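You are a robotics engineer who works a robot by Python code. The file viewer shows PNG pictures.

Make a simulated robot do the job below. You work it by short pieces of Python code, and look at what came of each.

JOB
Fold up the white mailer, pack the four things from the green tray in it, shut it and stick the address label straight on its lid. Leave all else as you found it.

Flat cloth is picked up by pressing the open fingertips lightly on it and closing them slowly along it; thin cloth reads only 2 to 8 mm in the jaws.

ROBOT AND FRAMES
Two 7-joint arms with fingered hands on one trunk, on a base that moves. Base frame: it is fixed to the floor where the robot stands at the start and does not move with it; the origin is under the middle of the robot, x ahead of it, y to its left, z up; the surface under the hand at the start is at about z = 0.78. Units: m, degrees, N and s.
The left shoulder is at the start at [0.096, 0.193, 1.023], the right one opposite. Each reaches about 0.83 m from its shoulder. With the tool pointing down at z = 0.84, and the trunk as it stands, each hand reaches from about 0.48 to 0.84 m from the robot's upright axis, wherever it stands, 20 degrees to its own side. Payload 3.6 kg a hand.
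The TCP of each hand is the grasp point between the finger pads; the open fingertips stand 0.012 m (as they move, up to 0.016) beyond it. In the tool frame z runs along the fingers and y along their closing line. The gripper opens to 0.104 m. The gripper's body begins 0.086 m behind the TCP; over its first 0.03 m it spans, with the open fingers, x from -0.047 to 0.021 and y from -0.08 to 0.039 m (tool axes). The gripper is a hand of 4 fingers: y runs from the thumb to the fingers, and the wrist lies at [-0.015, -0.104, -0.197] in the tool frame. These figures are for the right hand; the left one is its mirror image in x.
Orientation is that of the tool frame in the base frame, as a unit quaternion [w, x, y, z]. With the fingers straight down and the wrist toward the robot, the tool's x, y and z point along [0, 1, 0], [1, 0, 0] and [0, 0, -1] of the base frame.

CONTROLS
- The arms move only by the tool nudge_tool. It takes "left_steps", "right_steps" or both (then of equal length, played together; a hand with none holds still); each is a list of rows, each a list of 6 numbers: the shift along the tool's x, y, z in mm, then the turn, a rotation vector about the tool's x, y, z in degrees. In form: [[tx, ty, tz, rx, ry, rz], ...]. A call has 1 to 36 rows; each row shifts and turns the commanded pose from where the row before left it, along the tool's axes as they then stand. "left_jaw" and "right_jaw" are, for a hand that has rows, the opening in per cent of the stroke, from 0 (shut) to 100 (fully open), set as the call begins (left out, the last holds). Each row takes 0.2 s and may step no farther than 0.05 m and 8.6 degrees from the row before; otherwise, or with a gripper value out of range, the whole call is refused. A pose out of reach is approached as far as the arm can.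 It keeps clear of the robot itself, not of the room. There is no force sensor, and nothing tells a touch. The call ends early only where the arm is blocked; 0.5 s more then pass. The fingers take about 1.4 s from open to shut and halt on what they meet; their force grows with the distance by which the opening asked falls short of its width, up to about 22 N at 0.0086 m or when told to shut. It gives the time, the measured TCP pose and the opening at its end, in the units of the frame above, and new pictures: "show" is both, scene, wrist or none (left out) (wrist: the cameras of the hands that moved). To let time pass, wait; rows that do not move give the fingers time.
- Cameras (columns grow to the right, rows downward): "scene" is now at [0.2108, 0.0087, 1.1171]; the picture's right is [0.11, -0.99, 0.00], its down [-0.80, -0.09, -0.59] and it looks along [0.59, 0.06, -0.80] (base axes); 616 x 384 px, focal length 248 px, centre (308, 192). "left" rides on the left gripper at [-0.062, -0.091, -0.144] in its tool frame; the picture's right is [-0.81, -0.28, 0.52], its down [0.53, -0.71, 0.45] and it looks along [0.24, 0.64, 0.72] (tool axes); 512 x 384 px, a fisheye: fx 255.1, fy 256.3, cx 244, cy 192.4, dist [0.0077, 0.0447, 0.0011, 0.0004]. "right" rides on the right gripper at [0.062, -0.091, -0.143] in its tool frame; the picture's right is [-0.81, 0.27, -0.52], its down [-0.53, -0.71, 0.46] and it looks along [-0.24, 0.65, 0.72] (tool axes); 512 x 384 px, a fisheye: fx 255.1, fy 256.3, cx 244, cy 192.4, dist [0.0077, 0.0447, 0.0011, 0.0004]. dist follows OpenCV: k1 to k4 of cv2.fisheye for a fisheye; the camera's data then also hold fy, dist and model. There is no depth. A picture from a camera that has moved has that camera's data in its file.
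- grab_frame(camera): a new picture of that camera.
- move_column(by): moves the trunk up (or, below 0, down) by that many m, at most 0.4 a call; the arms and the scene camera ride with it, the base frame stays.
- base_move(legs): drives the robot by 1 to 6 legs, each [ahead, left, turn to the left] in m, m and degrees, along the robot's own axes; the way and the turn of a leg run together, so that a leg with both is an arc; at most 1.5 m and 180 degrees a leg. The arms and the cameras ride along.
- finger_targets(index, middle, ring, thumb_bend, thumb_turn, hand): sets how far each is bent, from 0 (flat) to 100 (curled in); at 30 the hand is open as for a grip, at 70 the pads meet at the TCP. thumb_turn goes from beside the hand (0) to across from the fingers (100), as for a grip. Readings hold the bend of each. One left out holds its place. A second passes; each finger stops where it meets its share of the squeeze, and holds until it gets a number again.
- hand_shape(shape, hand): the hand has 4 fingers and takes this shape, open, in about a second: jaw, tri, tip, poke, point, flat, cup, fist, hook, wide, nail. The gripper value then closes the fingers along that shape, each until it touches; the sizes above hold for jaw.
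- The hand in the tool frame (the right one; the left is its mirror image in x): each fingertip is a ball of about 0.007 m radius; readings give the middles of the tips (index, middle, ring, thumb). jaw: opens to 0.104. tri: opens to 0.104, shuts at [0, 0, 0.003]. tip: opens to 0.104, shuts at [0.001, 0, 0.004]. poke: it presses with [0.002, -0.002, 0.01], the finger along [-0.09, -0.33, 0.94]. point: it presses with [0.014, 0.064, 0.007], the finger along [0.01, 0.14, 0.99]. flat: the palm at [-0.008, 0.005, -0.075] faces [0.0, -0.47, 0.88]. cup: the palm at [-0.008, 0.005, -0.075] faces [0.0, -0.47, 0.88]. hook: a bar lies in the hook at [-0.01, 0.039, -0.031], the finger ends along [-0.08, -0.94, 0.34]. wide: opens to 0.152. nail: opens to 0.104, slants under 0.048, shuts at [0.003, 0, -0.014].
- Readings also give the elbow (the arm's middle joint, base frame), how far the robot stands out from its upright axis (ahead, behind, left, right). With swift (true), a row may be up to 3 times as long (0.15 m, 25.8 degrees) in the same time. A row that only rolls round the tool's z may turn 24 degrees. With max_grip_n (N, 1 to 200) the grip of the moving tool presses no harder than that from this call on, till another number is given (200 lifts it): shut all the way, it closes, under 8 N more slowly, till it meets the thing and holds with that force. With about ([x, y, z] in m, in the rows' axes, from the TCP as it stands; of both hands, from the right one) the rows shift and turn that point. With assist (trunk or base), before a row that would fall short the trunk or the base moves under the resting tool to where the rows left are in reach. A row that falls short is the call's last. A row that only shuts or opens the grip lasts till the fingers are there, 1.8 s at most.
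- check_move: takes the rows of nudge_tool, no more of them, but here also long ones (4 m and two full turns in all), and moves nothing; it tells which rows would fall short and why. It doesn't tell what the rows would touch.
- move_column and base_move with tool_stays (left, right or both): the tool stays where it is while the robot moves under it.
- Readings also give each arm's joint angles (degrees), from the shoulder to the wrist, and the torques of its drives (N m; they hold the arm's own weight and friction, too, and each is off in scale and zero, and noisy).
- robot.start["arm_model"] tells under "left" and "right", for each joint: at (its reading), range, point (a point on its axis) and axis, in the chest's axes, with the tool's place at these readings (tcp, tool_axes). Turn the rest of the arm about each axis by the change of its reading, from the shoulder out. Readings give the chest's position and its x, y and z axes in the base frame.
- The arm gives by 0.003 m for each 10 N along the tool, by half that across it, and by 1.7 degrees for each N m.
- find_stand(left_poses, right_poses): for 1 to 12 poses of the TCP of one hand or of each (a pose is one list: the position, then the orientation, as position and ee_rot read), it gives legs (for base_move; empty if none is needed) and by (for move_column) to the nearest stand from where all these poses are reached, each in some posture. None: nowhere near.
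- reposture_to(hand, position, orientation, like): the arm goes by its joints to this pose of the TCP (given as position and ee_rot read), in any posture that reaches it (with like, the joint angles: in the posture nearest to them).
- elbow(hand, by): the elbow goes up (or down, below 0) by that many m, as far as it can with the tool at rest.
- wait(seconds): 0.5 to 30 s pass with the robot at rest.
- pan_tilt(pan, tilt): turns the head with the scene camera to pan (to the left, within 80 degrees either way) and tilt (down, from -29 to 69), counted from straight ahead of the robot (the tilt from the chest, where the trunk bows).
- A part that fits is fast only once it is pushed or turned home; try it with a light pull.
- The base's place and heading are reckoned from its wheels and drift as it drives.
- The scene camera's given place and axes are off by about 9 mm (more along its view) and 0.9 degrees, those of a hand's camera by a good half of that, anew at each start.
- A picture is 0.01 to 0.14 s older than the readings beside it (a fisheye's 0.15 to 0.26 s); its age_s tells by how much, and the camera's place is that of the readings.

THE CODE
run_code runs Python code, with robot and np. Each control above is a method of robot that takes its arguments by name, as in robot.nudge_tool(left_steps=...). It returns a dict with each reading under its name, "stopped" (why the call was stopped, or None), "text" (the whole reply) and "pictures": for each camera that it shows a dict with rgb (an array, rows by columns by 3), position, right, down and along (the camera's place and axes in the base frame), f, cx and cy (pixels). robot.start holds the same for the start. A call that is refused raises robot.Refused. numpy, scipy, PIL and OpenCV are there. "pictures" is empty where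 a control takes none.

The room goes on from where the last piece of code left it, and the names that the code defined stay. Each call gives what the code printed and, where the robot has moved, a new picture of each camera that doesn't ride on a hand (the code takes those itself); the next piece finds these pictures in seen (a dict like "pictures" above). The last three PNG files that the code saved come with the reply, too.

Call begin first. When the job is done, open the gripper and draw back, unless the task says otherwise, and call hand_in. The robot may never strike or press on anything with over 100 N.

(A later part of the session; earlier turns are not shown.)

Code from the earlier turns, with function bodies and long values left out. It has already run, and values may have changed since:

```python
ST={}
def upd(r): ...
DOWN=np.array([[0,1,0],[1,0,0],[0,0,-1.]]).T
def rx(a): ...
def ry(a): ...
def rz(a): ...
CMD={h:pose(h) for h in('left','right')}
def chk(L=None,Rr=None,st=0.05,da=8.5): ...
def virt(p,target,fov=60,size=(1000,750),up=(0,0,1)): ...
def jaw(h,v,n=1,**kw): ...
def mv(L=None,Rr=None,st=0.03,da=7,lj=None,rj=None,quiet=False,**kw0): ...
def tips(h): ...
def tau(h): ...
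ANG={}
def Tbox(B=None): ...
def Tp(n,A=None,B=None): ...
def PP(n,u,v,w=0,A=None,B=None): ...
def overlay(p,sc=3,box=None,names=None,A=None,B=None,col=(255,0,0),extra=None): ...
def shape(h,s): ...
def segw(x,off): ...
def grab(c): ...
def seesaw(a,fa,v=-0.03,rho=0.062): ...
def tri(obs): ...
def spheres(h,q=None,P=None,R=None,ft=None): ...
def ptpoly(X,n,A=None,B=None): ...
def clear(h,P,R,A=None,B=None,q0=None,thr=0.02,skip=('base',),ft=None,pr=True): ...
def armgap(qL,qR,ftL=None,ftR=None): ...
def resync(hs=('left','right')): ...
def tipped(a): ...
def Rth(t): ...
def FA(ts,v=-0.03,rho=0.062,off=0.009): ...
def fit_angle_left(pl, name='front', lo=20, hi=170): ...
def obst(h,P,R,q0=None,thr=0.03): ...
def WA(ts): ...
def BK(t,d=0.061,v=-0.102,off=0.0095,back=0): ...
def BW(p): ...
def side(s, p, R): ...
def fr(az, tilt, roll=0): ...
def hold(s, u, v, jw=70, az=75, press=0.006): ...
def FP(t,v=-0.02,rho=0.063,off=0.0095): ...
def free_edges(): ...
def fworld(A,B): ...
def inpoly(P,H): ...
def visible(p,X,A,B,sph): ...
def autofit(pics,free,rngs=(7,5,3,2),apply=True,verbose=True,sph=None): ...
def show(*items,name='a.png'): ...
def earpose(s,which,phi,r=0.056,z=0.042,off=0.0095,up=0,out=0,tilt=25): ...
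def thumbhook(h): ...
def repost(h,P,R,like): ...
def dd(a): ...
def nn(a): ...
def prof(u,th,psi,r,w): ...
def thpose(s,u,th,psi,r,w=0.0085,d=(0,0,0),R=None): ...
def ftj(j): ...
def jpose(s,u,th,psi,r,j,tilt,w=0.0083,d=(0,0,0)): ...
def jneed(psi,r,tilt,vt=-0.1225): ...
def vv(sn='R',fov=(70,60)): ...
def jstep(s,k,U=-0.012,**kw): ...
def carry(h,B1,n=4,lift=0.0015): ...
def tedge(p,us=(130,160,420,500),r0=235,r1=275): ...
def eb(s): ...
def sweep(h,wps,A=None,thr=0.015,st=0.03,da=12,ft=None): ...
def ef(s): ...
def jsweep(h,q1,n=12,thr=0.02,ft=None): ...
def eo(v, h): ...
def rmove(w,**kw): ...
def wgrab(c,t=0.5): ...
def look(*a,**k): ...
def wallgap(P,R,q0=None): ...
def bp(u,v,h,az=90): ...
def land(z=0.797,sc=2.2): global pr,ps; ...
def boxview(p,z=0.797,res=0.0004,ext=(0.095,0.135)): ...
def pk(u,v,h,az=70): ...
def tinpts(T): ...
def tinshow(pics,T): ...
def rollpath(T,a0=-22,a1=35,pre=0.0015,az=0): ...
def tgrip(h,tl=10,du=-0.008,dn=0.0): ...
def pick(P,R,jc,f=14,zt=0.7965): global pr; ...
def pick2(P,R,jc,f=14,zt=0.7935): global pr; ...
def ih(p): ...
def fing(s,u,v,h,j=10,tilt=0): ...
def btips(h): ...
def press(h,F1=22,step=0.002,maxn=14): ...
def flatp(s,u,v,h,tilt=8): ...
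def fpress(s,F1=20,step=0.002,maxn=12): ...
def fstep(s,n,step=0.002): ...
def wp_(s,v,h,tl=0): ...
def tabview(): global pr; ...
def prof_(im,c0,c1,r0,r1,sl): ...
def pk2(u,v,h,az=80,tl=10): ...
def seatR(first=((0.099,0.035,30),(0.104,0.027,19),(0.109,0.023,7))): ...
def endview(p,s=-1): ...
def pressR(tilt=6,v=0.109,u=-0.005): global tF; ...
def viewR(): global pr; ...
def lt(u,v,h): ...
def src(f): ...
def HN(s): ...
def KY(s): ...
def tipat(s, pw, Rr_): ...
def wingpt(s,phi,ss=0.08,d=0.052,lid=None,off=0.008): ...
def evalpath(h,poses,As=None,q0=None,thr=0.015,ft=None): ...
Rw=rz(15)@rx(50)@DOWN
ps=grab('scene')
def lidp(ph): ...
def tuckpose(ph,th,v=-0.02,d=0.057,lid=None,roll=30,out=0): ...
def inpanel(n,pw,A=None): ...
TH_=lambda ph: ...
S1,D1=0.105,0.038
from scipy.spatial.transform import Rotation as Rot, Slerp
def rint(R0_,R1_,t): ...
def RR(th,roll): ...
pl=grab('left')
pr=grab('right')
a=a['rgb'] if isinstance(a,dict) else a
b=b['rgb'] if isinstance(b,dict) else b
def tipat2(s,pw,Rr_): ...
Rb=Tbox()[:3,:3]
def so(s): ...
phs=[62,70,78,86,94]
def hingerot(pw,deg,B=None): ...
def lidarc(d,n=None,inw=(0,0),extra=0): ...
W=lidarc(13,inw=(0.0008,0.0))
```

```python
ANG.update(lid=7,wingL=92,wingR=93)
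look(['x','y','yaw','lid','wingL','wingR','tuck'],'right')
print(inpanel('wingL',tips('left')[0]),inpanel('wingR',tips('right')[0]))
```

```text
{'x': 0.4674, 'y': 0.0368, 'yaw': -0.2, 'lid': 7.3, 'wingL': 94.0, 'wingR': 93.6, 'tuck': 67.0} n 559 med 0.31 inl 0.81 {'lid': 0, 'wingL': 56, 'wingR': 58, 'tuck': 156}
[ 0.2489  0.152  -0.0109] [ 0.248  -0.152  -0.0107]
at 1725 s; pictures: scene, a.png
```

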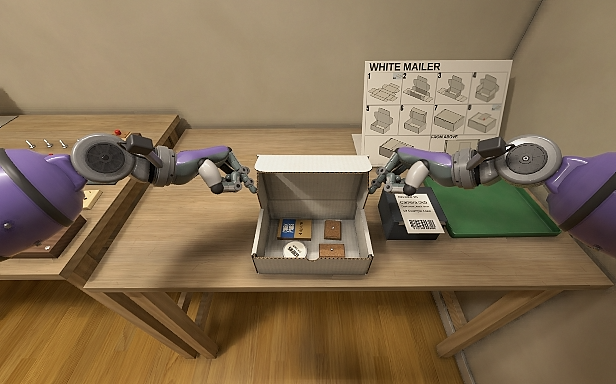

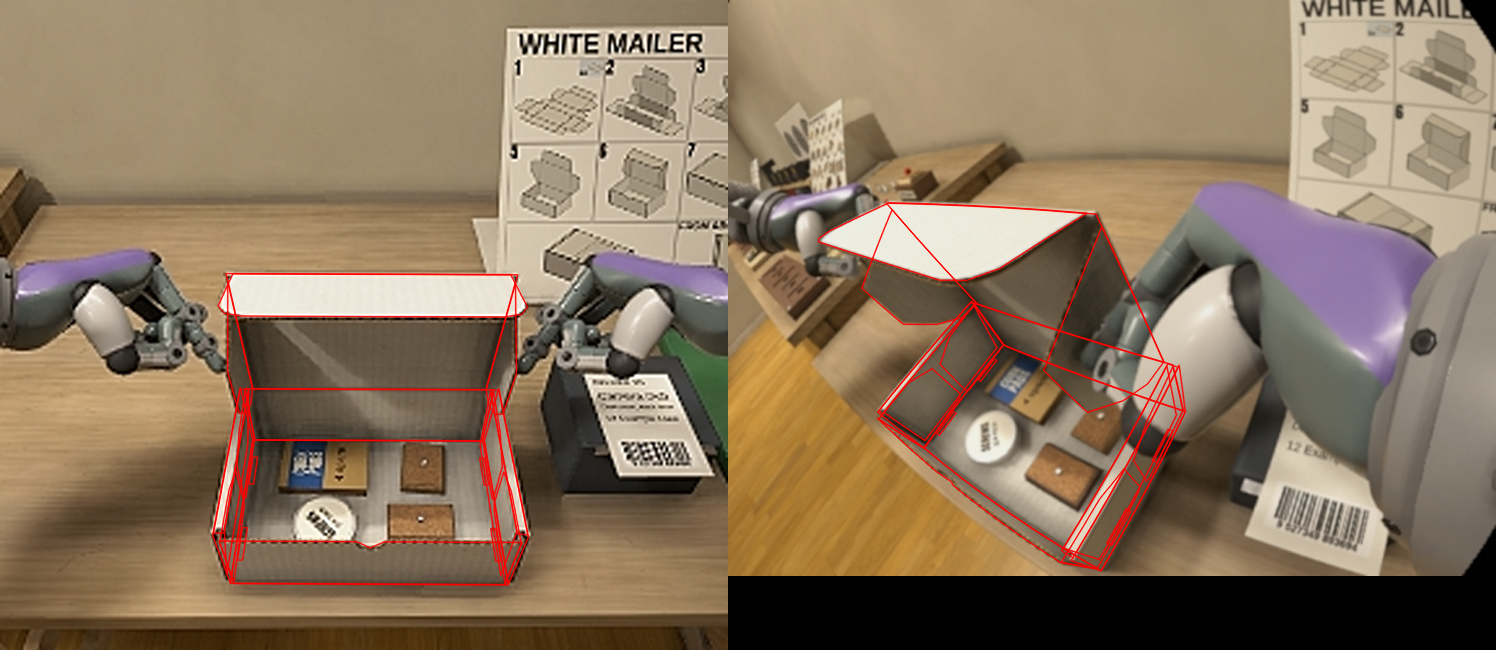

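```python
phs=[86,76,66,58]
mv(L=[tipat2(1,wingpt(1,ph,ss=0.102,d=0.045,lid=l)[0],Rw) for ph,l in zip(phs,(5,3,2,2))]+[(so(1)[0]+[-0.01,0.05,0.04],so(1)[1])],
   Rr=[tipat2(-1,wingpt(-1,ph,ss=0.102,d=0.045,lid=l)[0],Rw) for ph,l in zip(phs,(5,3,2,2))]+[(so(-1)[0]+[-0.0,-0.01,0.0],so(-1)[1])],st=0.02)
ANG.update(lid=0.5,wingL=66,wingR=67)
look(['x','y','yaw','lid','wingL','wingR','tuck'],'right')
```

```text
left P [0.4846 0.2466 1.003 ] err mm [ 0.2  1.  -1.9] rot [ 0.1 -0.1  0.2] w 0.0 q [83.6, 68.9, -54.1, 97.4, 120.3, -49.3, 12.5]
right P [ 0.4913 -0.1335  0.9626] err mm [-0.6 -1.  -2.1] rot [ 0.1 -0.2 -0.1] w 0.0001 q [82.2, 65.4, -58.7, 96.1, 119.0, -43.7, 10.1]
{'x': 0.4671, 'y': 0.0368, 'yaw': -0.3, 'lid': 0.9, 'wingL': 69.0, 'wingR': 71.7, 'tuck': 67.9} n 627 med 0.35 inl 0.79 {'lid': 0, 'wingL': 64, 'wingR': 72, 'tuck': 150}
at 1728 s; pictures: scene, a.png
```

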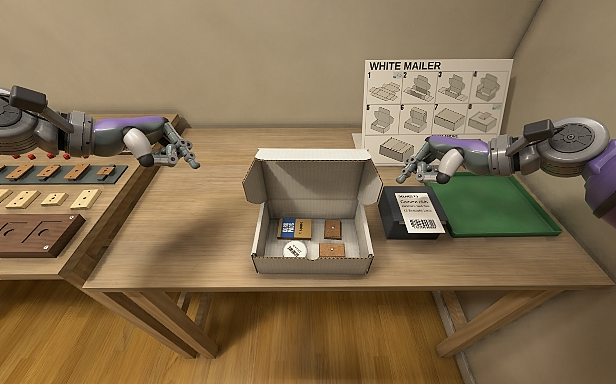

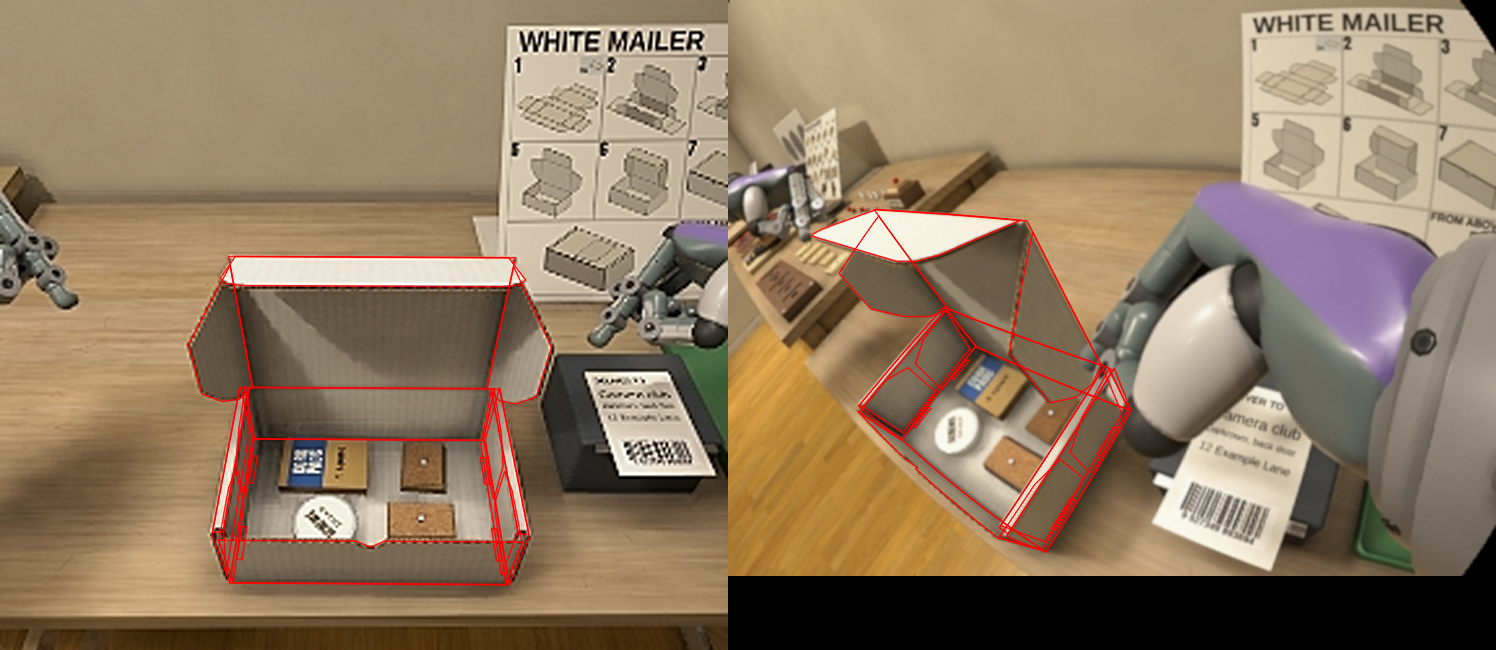

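```python
shape('left','jaw'); jaw('left',80,max_grip_n=200)
print(ST['left_fingertips'])
def Bpose(lid,ph=94,az=72,tau_=40,ss=0.102,d=0.044,kth=0.8,off=0.0085,lift=0):
    p,A=wingpt(1,ph,ss=ss,d=d,lid=lid,off=off)
    R=side(1,[0,0,0],ry(-kth*lid)@rx(tau_)@rz(az)@DOWN)[1]
    return (p-R@np.array(ST['left_fingertips'][3])+[0,0,lift],R),A
for kth in (1.0,0.6):
  print('kth',kth)
  pp=[Bpose(l,kth=kth) for l in (1,15,30,45,55)]
  for p,A in pp: A['wingR']=93
  qs=evalpath('left',[p for p,A in pp],[A for p,A in pp],thr=0.012)
  for (P,R),A in pp:
    print('   ',[np.round(inpanel('tuck',P+R@np.array(f),A)*1000-[295,0,0]).astype(int).tolist() for f in ST['left_fingertips'][:3]])
```

```text
[[-0.006, 0.0493, 0.0045], [0.0107, 0.0493, 0.0042], [0.0259, 0.0486, 0.0006], [-0.0003, -0.0497, 0.0032]]
kth 1.0
0 [ 78  43 -44  87 124 -56 -53] 0.0 {('index', 'tuck'): 1, ('middle', 'lid'): 6, ('middle', 'tuck'): 4, ('ring', 'lid'): 9, ('ring', 'tuck'): 9, ('thumb', 'wingL'): 0} {}
1 [ 68  48 -40 100 123 -47 -65] 0.0 {('index', 'tuck'): 1, ('middle', 'lid'): 6, ('middle', 'tuck'): 4, ('ring', 'lid'): 9, ('ring', 'tuck'): 9, ('thumb', 'wingL'): 0} {}
2 [ 54  51 -33 109 124 -41 -84] 0.0 {('index', 'tuck'): 1, ('middle', 'lid'): 6, ('middle', 'tuck'): 4, ('ring', 'lid'): 9, ('ring', 'tuck'): 9, ('thumb', 'wingL'): 0} {}
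3 [  40   48  -25  112  125  -40 -107] 0.0 {('index', 'tuck'): 1, ('middle', 'lid'): 6, ('middle', 'tuck'): 4, ('ring', 'lid'): 9, ('ring', 'tuck'): 9, ('thumb', 'wingL'): 0} {}
4 [  32   43  -20  111  126  -43 -124] 0.0 {('index', 'tuck'): 1, ('middle', 'lid'): 6, ('middle', 'tuck'): 4, ('ring', 'lid'): 9, ('ring', 'tuck'): 9, ('thumb', 'wingL'): 0, ('thumb', 'topL'): 11, ('thumb', 'inL'): 11} {}
    [[23, 36, -9], [7, 40, -12], [-6, 47, -16]]
    [[23, 36, -9], [7, 40, -12], [-6, 47, -16]]
    [[23, 36, -9], [7, 40, -12], [-6, 47, -16]]
    [[23, 36, -9], [7, 40, -12], [-6, 47, -16]]
    [[23, 36, -9], [7, 40, -12], [-6, 47, -16]]
kth 0.6
0 [ 78  43 -45  87 124 -56 -53] 0.0 {('index', 'tuck'): 1, ('middle', 'lid'): 6, ('middle', 'tuck'): 4, ('ring', 'lid'): 9, ('ring', 'tuck'): 9, ('thumb', 'wingL'): 0} {}
1 [ 71  48 -42  97 123 -50 -60] 0.0001 {('index', 'lid'): 11, ('index', 'tuck'): 1, ('middle', 'lid'): 2, ('middle', 'tuck'): 2, ('ring', 'lid'): 11, ('ring', 'tuck'): 11, ('thumb', 'wingL'): 0} {}
2 [ 61  50 -38 105 123 -44 -71] 0.0001 {('index', 'lid'): 4, ('index', 'tuck'): -1, ('middle', 'lid'): 1, ('middle', 'tuck'): 1, ('thumb', 'wingL'): 0} {}
3 [ 51  51 -33 109 124 -41 -85] 0.0 {('index', 'lid'): -2, ('index', 'tuck'): -3, ('middle', 'lid'): 5, ('middle', 'tuck'): 5, ('thumb', 'wingL'): 0} {}
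4 [ 45  49 -30 109 125 -40 -95] 0.0 {('index', 'lid'): -4, ('index', 'tuck'): -4, ('middle', 'lid'): 8, ('middle', 'tuck'): 9, ('thumb', 'wingL'): 0, ('thumb', 'topL'): 11, ('thumb', 'inL'): 11} {}
    [[23, 36, -9], [7, 40, -12], [-7, 47, -16]]
    [[17, 36, -9], [0, 40, -10], [-14, 47, -13]]
    [[10, 36, -7], [-6, 40, -7], [-21, 47, -8]]
    [[3, 36, -5], [-13, 40, -3], [-27, 47, -3]]
    [[-1, 36, -4], [-17, 40, 0], [-31, 47, 1]]
at 1730 s; pictures: scene
```

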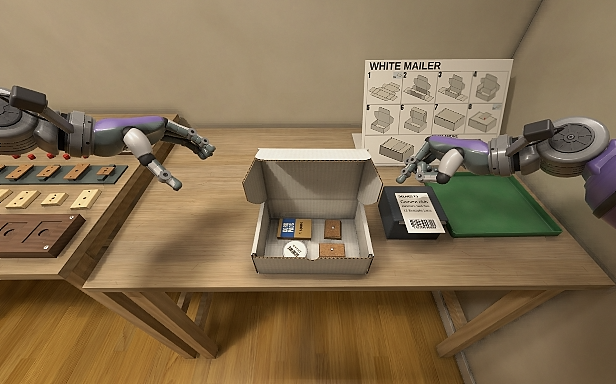

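```python
BK_=dict(az=68,tau_=40,ss=0.102,d=0.042,kth=1.0)
l0=1.0
pre=Bpose(l0,ph=58,lift=0.008,**BK_)[0]
wl=[(pre[0]+[-0.01,0.05,0.03],pre[1]),(pre[0]+[0,0.012,0.004],pre[1]),pre]
o,ob=sweep('left',wl)
A=Bpose(l0,**BK_)[1]; (P,R)=Bpose(l0,**BK_)[0]
print([np.round(inpanel('tuck',P+R@np.array(f),A)*1000-[295,0,0]).astype(int).tolist() for f in ST['left_fingertips'][:3]])
c=chk(L=wl)['text']
if 'every row' in c and (not o or min(o.values())>2):
    mv(L=wl,st=0.015)
    mv(Rr=[tipat2(-1,wingpt(-1,58,ss=0.102,d=0.042,lid=l0)[0],Rw)],st=0.01,quiet=True)
    phs=[66,74,82,88,94]
    mv(L=[Bpose(l0,ph=ph,lift=0.006,**BK_)[0] for ph in phs],Rr=[tipat2(-1,wingpt(-1,ph,ss=0.104,d=0.042,lid=l0)[0],Rw) for ph in phs],st=0.006)
    ANG.update(wingL=92,wingR=93,lid=1.5)
    look(['x','y','yaw','lid','wingL','wingR','tuck'],'right')
    print(inpanel('wingL',tips('left')[3]),inpanel('tuck',tips('left')[0]),inpanel('wingR',tips('right')[0]))
```

```text
sweep {'index-tuck': 15, 'thumb-wingL': 7} {} (225, 'index', 'index') [ 80.  44. -44.  83. 125. -57. -52.]
[[15, 38, -11], [-1, 43, -13], [-14, 50, -17]]
every row is in reach
left fingertips at the last pose, as now bent (base frame): [[0.537, 0.1, 1.025], [0.553, 0.105, 1.021], [0.568, 0.112, 1.02], [0.507, 0.173, 0.964]]
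left P [0.5244 0.139  0.9952] err mm [-0.5  1.2 -2.5] rot [ 0.1  0.  -0. ] w 0.085 q [80.0, 44.0, -44.1, 82.9, 125.0, -57.6, -51.9]
left P [0.5139 0.1155 0.9945] err mm [ 0.4  1.5 -0.8] rot [ 0.2 -0.1  0. ] w 0.0846 q [79.0, 43.7, -45.1, 87.8, 122.3, -53.5, -48.5]
right P [ 0.4949 -0.079   0.9562] err mm [-0.3 -1.8 -2.5] rot [ 0.1 -0.3 -0.1] w 0.0001 q [84.4, 60.2, -62.4, 99.5, 109.0, -38.9, 21.0]
{'x': 0.4658, 'y': 0.0375, 'yaw': -0.8, 'lid': 1.4, 'wingL': 91.1, 'wingR': 94.7, 'tuck': 67.3} n 532 med 0.38 inl 0.79 {'lid': 0, 'wingL': 56, 'wingR': 60, 'tuck': 148}
[ 0.2575  0.1455 -0.008 ] [ 0.3093  0.0391 -0.0168] [ 0.2513 -0.1432 -0.0105]
at 1737 s; pictures: scene, a.png
```

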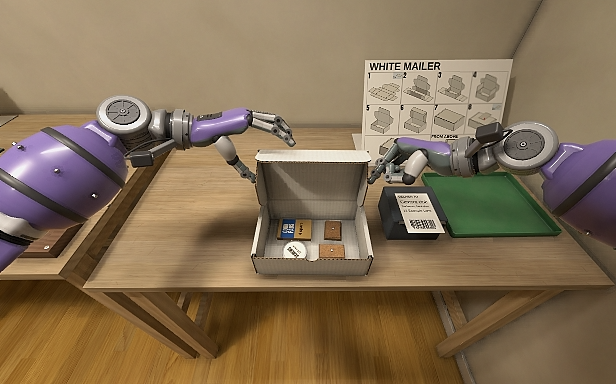

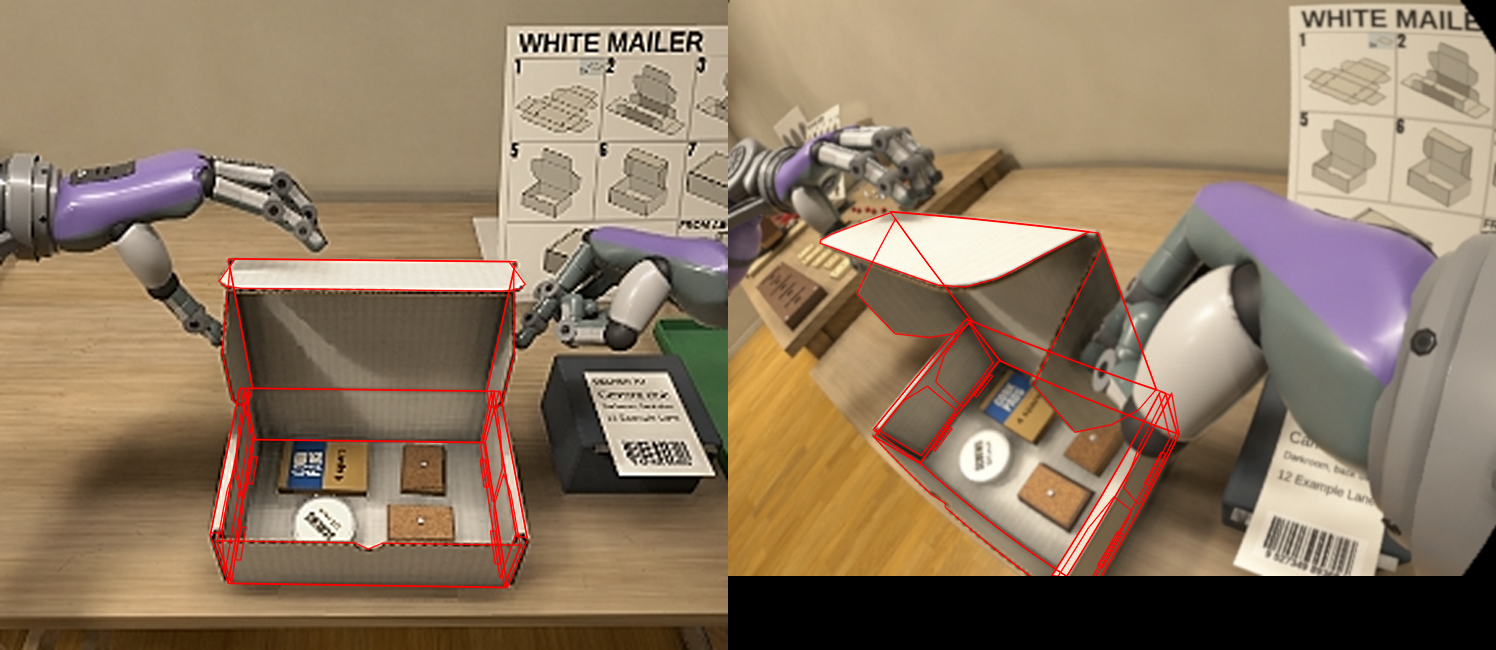

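```python
def lidarc2(d,n=None,inw=(0,0),down=0):
    n=n or max(1,int(np.ceil(abs(d)/3.0))); W={'L':[],'Rr':[]}
    ax=Tbox()[:3,1]; sdir=Tp('lid')[:3,0]
    for i in range(n):
        a=d*(i+1)/n; Q=Rot.from_rotvec(-np.radians(a)*ax).as_matrix(); k=min(1,(i+1)/3)
        P,R=CMD['left']
        W['L'].append((hingerot(P-sdir*down*k,a)-inw[0]*ax*k,Q@R))
        P,R=CMD['right']; f=R@np.array(ST['right_fingertips'][0])
        W['Rr'].append((hingerot(P+f,a)-f+inw[1]*ax*k,R))
    return W
def rep():
    print('thumbL',np.round(inpanel('wingL',tips('left')[3])-[0.15,0.105,0],4),'idxL',np.round(inpanel('tuck',tips('left')[0])-[0.295,0,0],4),'idxR',np.round(inpanel('wingR',tips('right')[0])-[0.15,-0.105,0],4))
mv(**lidarc2(13,inw=(0.002,0.0),down=0.008),st=0.008,da=4)
ANG['lid']+=11
look(['x','y','yaw','lid','wingL','wingR','tuck'],'right',rngs=(14,10,7,5,3,2))
rep()
```

```text
left P [0.4857 0.1137 0.9765] err mm [ 0.7  1.3 -1.4] rot [-0.   0.   0.2] w 0.0846 q [67.8, 47.7, -39.6, 99.4, 121.2, -45.5, -60.4]
right P [ 0.4753 -0.0781  0.9451] err mm [ 1.9 -1.2 -1.3] rot [ 0.1 -0.3 -0.1] w 0.0001 q [83.1, 63.4, -64.8, 104.1, 108.9, -35.0, 21.2]
{'x': 0.4652, 'y': 0.0374, 'yaw': -0.4, 'lid': 11.3, 'wingL': 94.3, 'wingR': 92.6, 'tuck': 67.8} n 540 med 0.42 inl 0.76 {'lid': 0, 'wingL': 57, 'wingR': 64, 'tuck': 148}
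thumbL [ 0.0961  0.0444 -0.0079] idxL [ 0.018   0.0369 -0.0058] idxR [ 0.1013 -0.0447 -0.0099]
at 1739 s; pictures: scene, a.png
```

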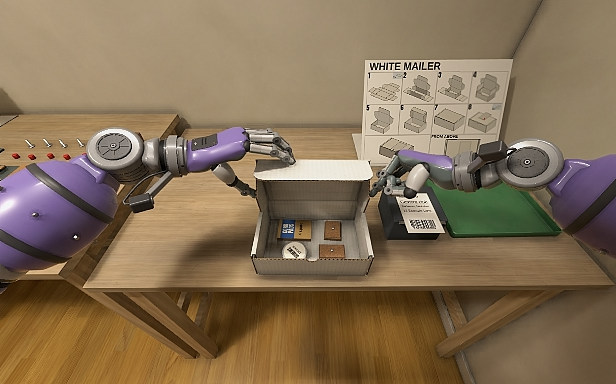

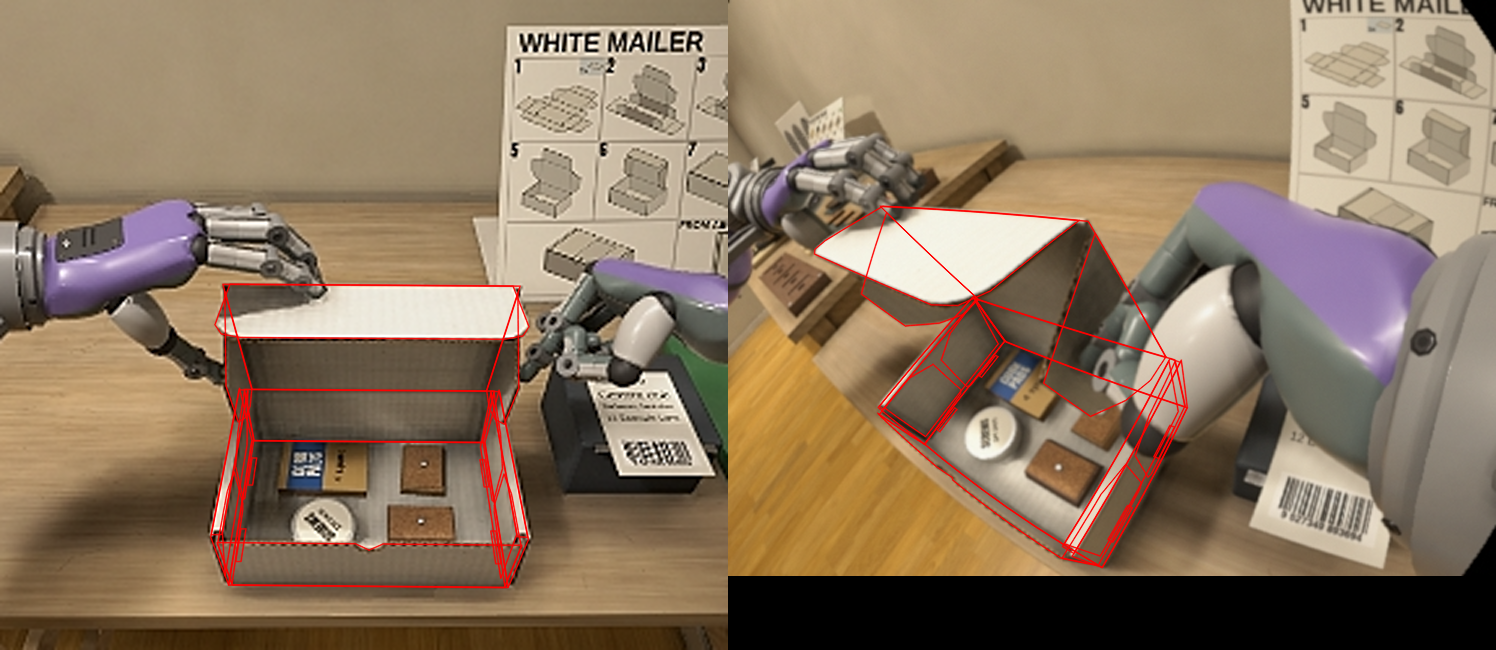

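```python
mv(**lidarc2(13,inw=(0.0005,0.0015)),st=0.008,da=4)
ANG['lid']+=12
look(['x','y','yaw','lid','wingL','wingR','tuck'],'right',rngs=(14,10,7,5,3,2))
rep()
```

```text
left P [0.4597 0.1145 0.9629] err mm [0.6 2.4 0.3] rot [-0.2  0.1  0.2] w 0.0846 q [56.6, 49.9, -34.4, 107.4, 122.4, -39.4, -76.2]
right P [ 0.4558 -0.0762  0.9273] err mm [ 1.1 -1.  -1.6] rot [ 0.1 -0.2 -0. ] w 0.0001 q [79.9, 65.4, -65.5, 107.5, 107.7, -31.5, 21.0]
{'x': 0.4638, 'y': 0.0375, 'yaw': -0.3, 'lid': 22.5, 'wingL': 98.7, 'wingR': 97.0, 'tuck': 73.3} n 516 med 0.45 inl 0.78 {'lid': 0, 'wingL': 39, 'wingR': 61, 'tuck': 142}
thumbL [ 0.0955  0.0451 -0.0104] idxL [ 0.0206  0.0376 -0.0065] idxR [ 0.0939 -0.0445 -0.0097]
at 1741 s; pictures: scene, a.png
```

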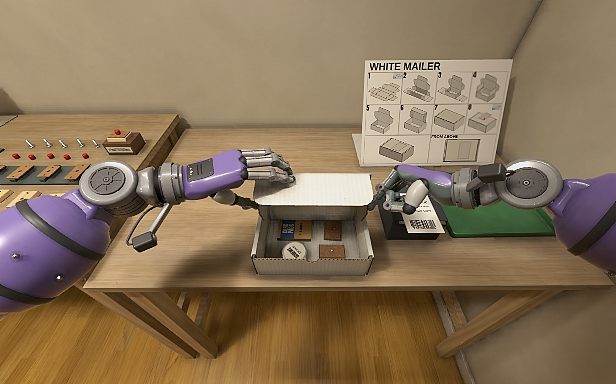

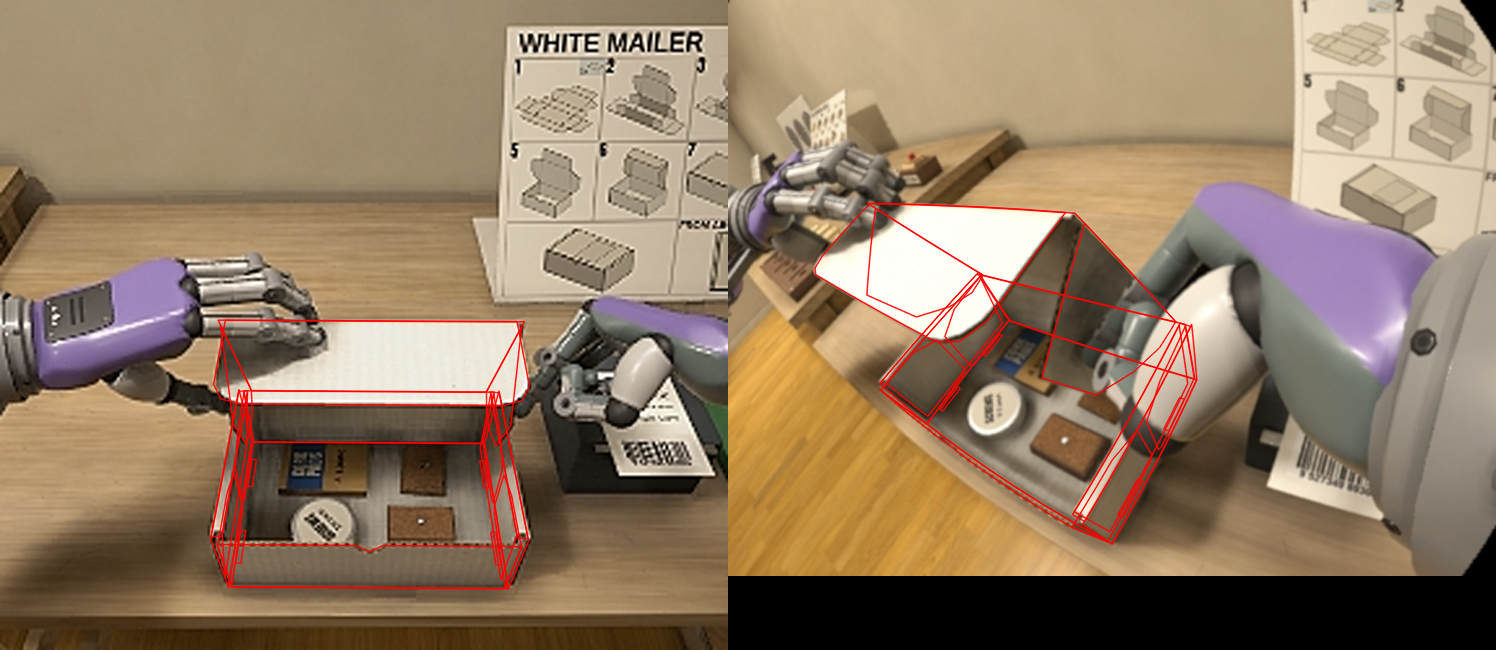

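```python
pl=grab('left')
def V_(p,t,fov,size=(520,420)):
    a=virt(p,BW(t),fov=fov,size=size); return a['rgb'] if isinstance(a,dict) else a
show(V_(ps,[0.04,0.105,0.08],16),V_(ps,[0.04,-0.105,0.08],16),V_(pl,[0.04,-0.105,0.08],26),name='c.png')
show(V_(pr,[0.04,0.105,0.08],26),overlay(pl,sc=1.1),name='b.png')
```

```text
at 1741 s; pictures: c.png, b.png
```

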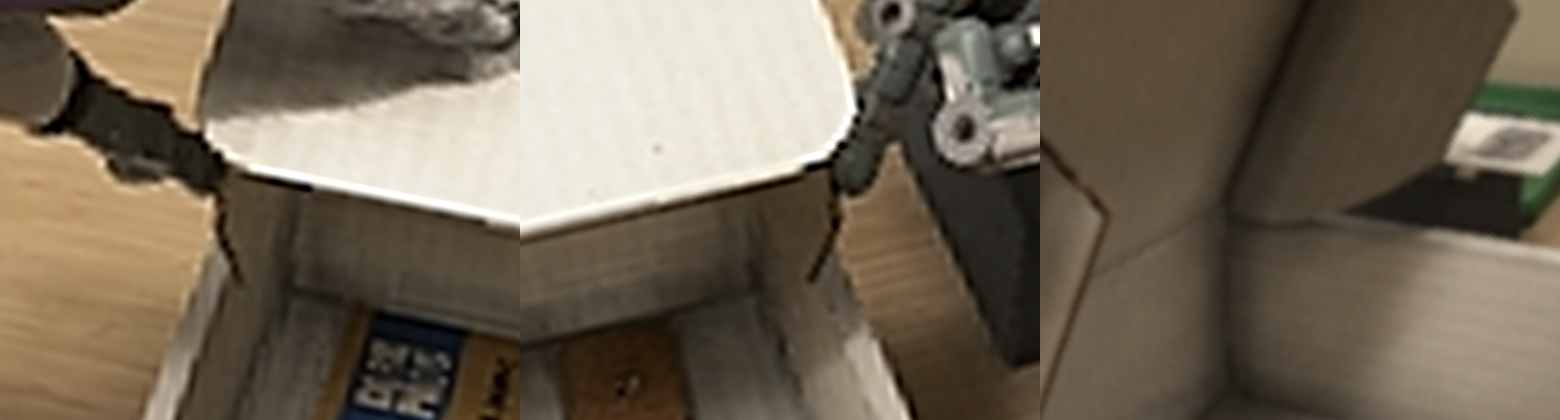

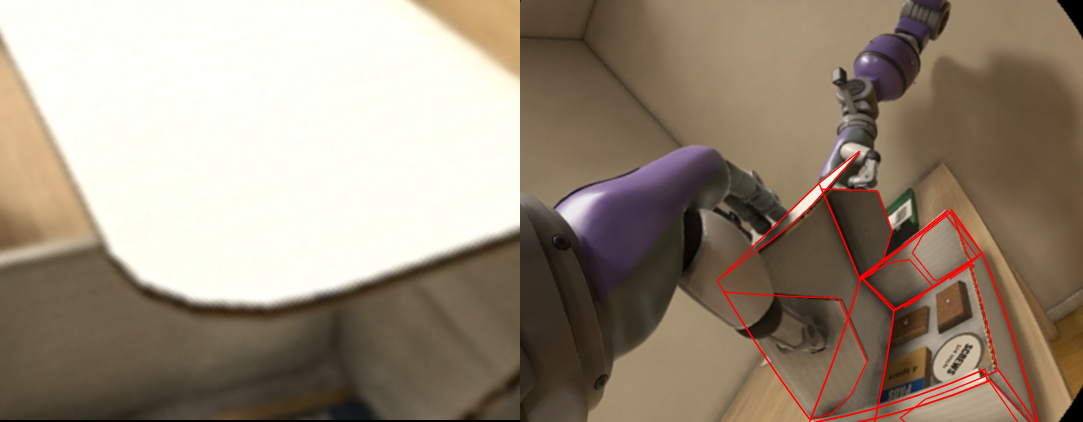

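```python
W=lidarc2(15,inw=(-0.001,-0.001))
print(obst('left',*W['L'][-1],thr=0.04),obst('right',*W['Rr'][-1],thr=0.04))
mv(**W,st=0.008,da=4)
ANG['lid']+=13; ANG['tuck']=76; ANG['wingL']=95; ANG['wingR']=95
look(['x','y','yaw','lid','wingL','wingR','tuck'],'left',rngs=(14,10,7,5,3,2))
rep()
```

```text
{} {'ring-block': 38}
left P [0.434  0.1148 0.9368] err mm [-0.4  1.6 -1.7] rot [-0.3  0.2  0. ] w 0.0828 q [41.8, 47.9, -25.9, 111.8, 125.6, -38.1, -99.9]
right P [ 0.4385 -0.0769  0.9031] err mm [-0.5 -0.7 -2.7] rot [ 0.1 -0.2 -0. ] w 0.0001 q [75.8, 66.6, -65.9, 109.1, 107.7, -28.1, 18.4]
{'x': 0.4642, 'y': 0.0372, 'yaw': -0.6, 'lid': 37.5, 'wingL': 93.7, 'wingR': 94.1, 'tuck': 74.8} n 450 med 0.48 inl 0.75 {'lid': 0, 'wingL': 19, 'wingR': 39, 'tuck': 137}
thumbL [ 0.096   0.0477 -0.0075] idxL [ 0.0224  0.0379 -0.0071] idxR [ 0.0974 -0.0476 -0.0101]
at 1744 s; pictures: scene, a.png
```

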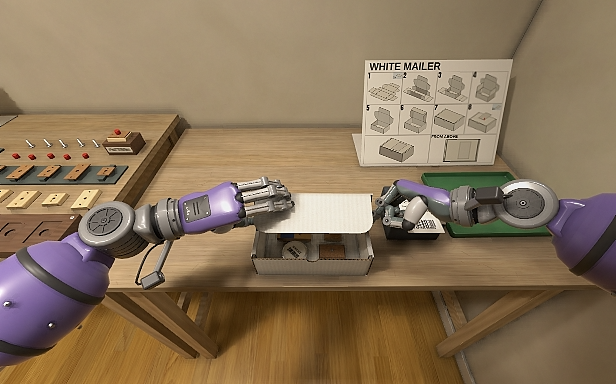

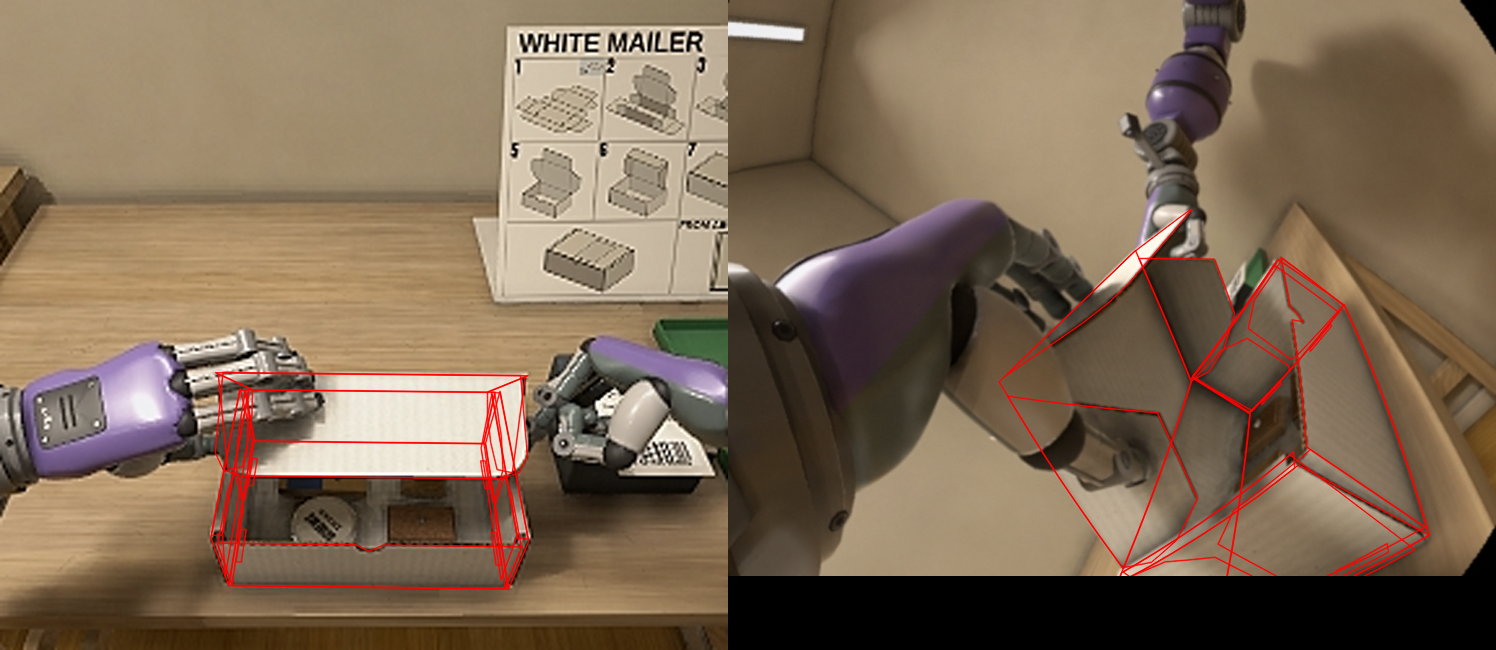

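```python
ax=Tbox()[:3,1]
PL_,RL_=CMD['left']; PR_,RR_=CMD['right']
mv(L=[(PL_+0.0045*ax,RL_)],Rr=[(PR_-0.006*ax,RR_)],st=0.002,quiet=True)
rmove([(PR_-0.03*ax+[0,0,0.02],RR_),(PR_-0.05*ax+[0.01,0,0.07],RR_)],st=0.015)
W=lidarc2(15)['L']
print(obst('left',*W[-1],thr=0.05)); evalpath('left',[W[-1]],[dict(ANG,lid=52,wingL=90)])
mv(L=W,st=0.008,da=4)
ANG['lid']+=13; ANG['tuck']=79; ANG['wingL']=90; ANG['wingR']=89
look(['x','y','yaw','lid','wingL','wingR','tuck'],'right',rngs=(14,10,7,5,3,2))
rep()
```

```text
right P [ 0.4465 -0.1266  0.9732] err mm [-2.  -0.4 -2.6] rot [ 0.1 -0.3 -0.1] w 0.0001 q [78.6, 73.0, -57.4, 107.9, 118.2, -39.2, 14.5]
right extent y -0.505
{}
0 [  30   41  -18  110  128  -44 -125] 0.0 {('index', 'tuck'): -1, ('middle', 'lid'): 3, ('middle', 'tuck'): -1, ('ring', 'lid'): 2, ('ring', 'tuck'): 2, ('thumb', 'fearL'): 13, ('thumb', 'wingL'): -1, ('thumb', 'sideL'): 11, ('thumb', 'topL'): 11, ('thumb', 'inL'): 11} {}
left P [0.4184 0.1188 0.9098] err mm [1.7 0.9 1.1] rot [-0.2 -0.1 -0.2] w 0.0835 q [30.3, 40.1, -16.9, 109.8, 127.4, -45.2, -124.4]
{'x': 0.4648, 'y': 0.0374, 'yaw': -0.4, 'lid': 49.6, 'wingL': 89.3, 'wingR': 86.2, 'tuck': 76.0} n 376 med 0.33 inl 0.81 {'lid': 0, 'wingL': 10, 'wingR': 52, 'tuck': 129}
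thumbL [ 0.0931  0.0497 -0.0079] idxL [ 0.0274  0.0425 -0.0054] idxR [ 0.1443  0.0279 -0.057 ]
at 1750 s; pictures: scene, a.png
```

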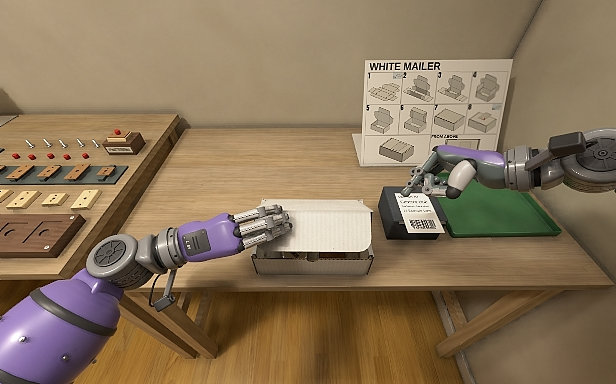

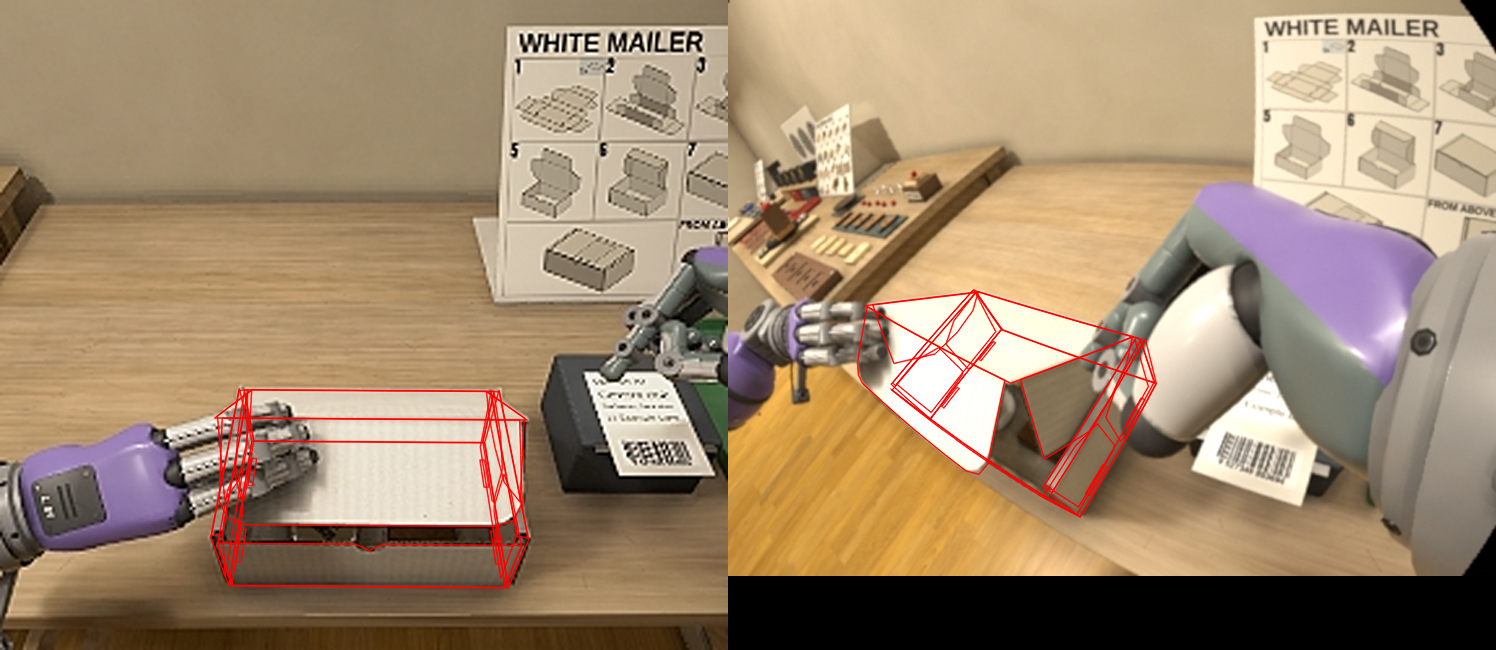

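```python
upd(robot.wait(seconds=3))
W=lidarc2(-18,inw=(-0.004,0))['L']
mv(L=W,st=0.008,da=4)
ANG['lid']=38; ANG['tuck']=70; ANG['wingL']=86; ANG['wingR']=86
look(['x','y','yaw','lid','wingL','wingR','tuck'],'right',rngs=(20,14,10,7,5,3,2))
rep()
```

```text
left P [0.4392 0.1238 0.9438] err mm [ 0.3  2.  -0.2] rot [-0.  -0.2 -0. ] w 0.0834 q [44.0, 49.2, -26.0, 110.6, 126.1, -39.5, -96.2]
{'x': 0.4664, 'y': 0.0381, 'yaw': -1.0, 'lid': 40.0, 'wingL': 90.5, 'wingR': 86.8, 'tuck': 68.7} n 424 med 0.34 inl 0.83 {'lid': 0, 'wingL': 19, 'wingR': 52, 'tuck': 147}
thumbL [ 0.102   0.0406 -0.014 ] idxL [ 0.0104  0.046  -0.0125] idxR [ 0.1472  0.0043 -0.0562]
at 1755 s; pictures: scene, a.png
```

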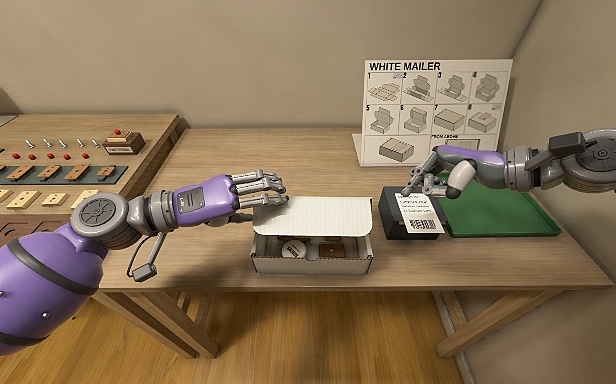

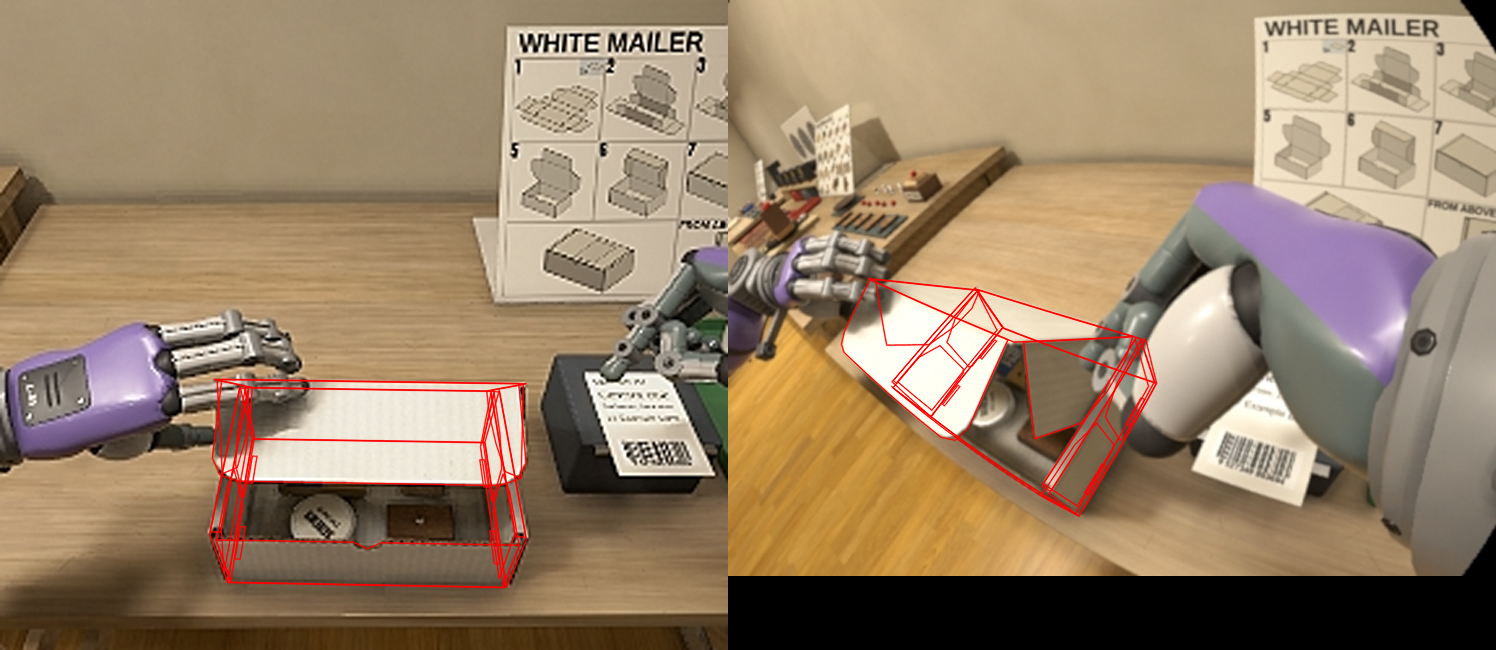

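```python
def backstop(gap=0.0,h=0.056,v=0.012,az=86,tb=6,up=0):
    R=side(1,[0,0,0],ry(tb)@rz(az)@DOWN)[1]
    ft=np.array(ST['left_fingertips']); rel_=(Tbox()[:3,:3].T@R@ft.T).T
    u=0.0765+0.007+gap-rel_[[0,3],0].min()
    return (BW([u,v,h+up]),R),rel_+[u,v,h+up]
(Pb,Rb_),tb_=backstop(); print(np.round(tb_,4), Rb_[:,2])
PL_,RL_=CMD['left']
wl=[(PL_+[0,0.012,0.03],RL_),(PL_+[0.05,0.02,0.09],rint(RL_,Rb_,0.3)),(backstop(gap=0.02,v=0.05,up=0.11)[0][0],rint(RL_,Rb_,0.8)),backstop(gap=0.015,up=0.05)[0],backstop(gap=0.008)[0]]
sweep('left',wl); qs=evalpath('left',wl+[(Pb,Rb_)],thr=0.025)
print(chk(L=wl)['text'][:200])
```

```text
[[ 0.0857 -0.0376  0.0522]
 [ 0.1028 -0.0354  0.0502]
 [ 0.1184 -0.0349  0.0526]
 [ 0.0835  0.0621  0.0535]] [-0.1045  0.0018 -0.9945]
sweep {'thumb-wingL': 9, 'thumb-back': 8, 'thumb-lid': 11, 'index-back': 12, 'index-lid': 14} {} (166, 'index', 'index') [ 98.   9. -68.  38.  98. -73. -65.]
0 [ 46  52 -25 113 127 -39 -92] 0.0 {('thumb', 'lid'): 23, ('thumb', 'wingL'): 15} {}
1 [ 79  53 -41 103 116 -53 -62] 0.0 {} {}
2 [101  23 -61  59 103 -74 -60] 0.0 {} {}
3 [102   9 -67  40  99 -77 -61] 0.0001 {} {}
4 [ 98   9 -68  38  98 -73 -65] 0.0001 {('index', 'back'): 12, ('index', 'lid'): 14, ('thumb', 'back'): 8, ('thumb', 'lid'): 11} {}
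5 [ 97  11 -68  44  98 -73 -62] 0.0 {('index', 'back'): 4, ('index', 'lid'): 6, ('middle', 'back'): 21, ('middle', 'lid'): 23, ('thumb', 'back'): 0, ('thumb', 'lid'): 3} {}
every row is in reach
left fingertips at the last pose, as now bent (base frame): [[0.559, 0.001, 0.833], [0.576, 0.001, 0.831], [0.592, 0.002, 0.834], [0.56, 0.1, 0.834]]
every row is in reach
left fingertips at the last pose, as now bent (base frame): [[0.559, 0.001, 0.833], [0.576, 0.001, 0.831], [0.592, 0.002, 0.834], [0.56, 0.1, 0.834]]
at 1755 s; pictures: scene
```

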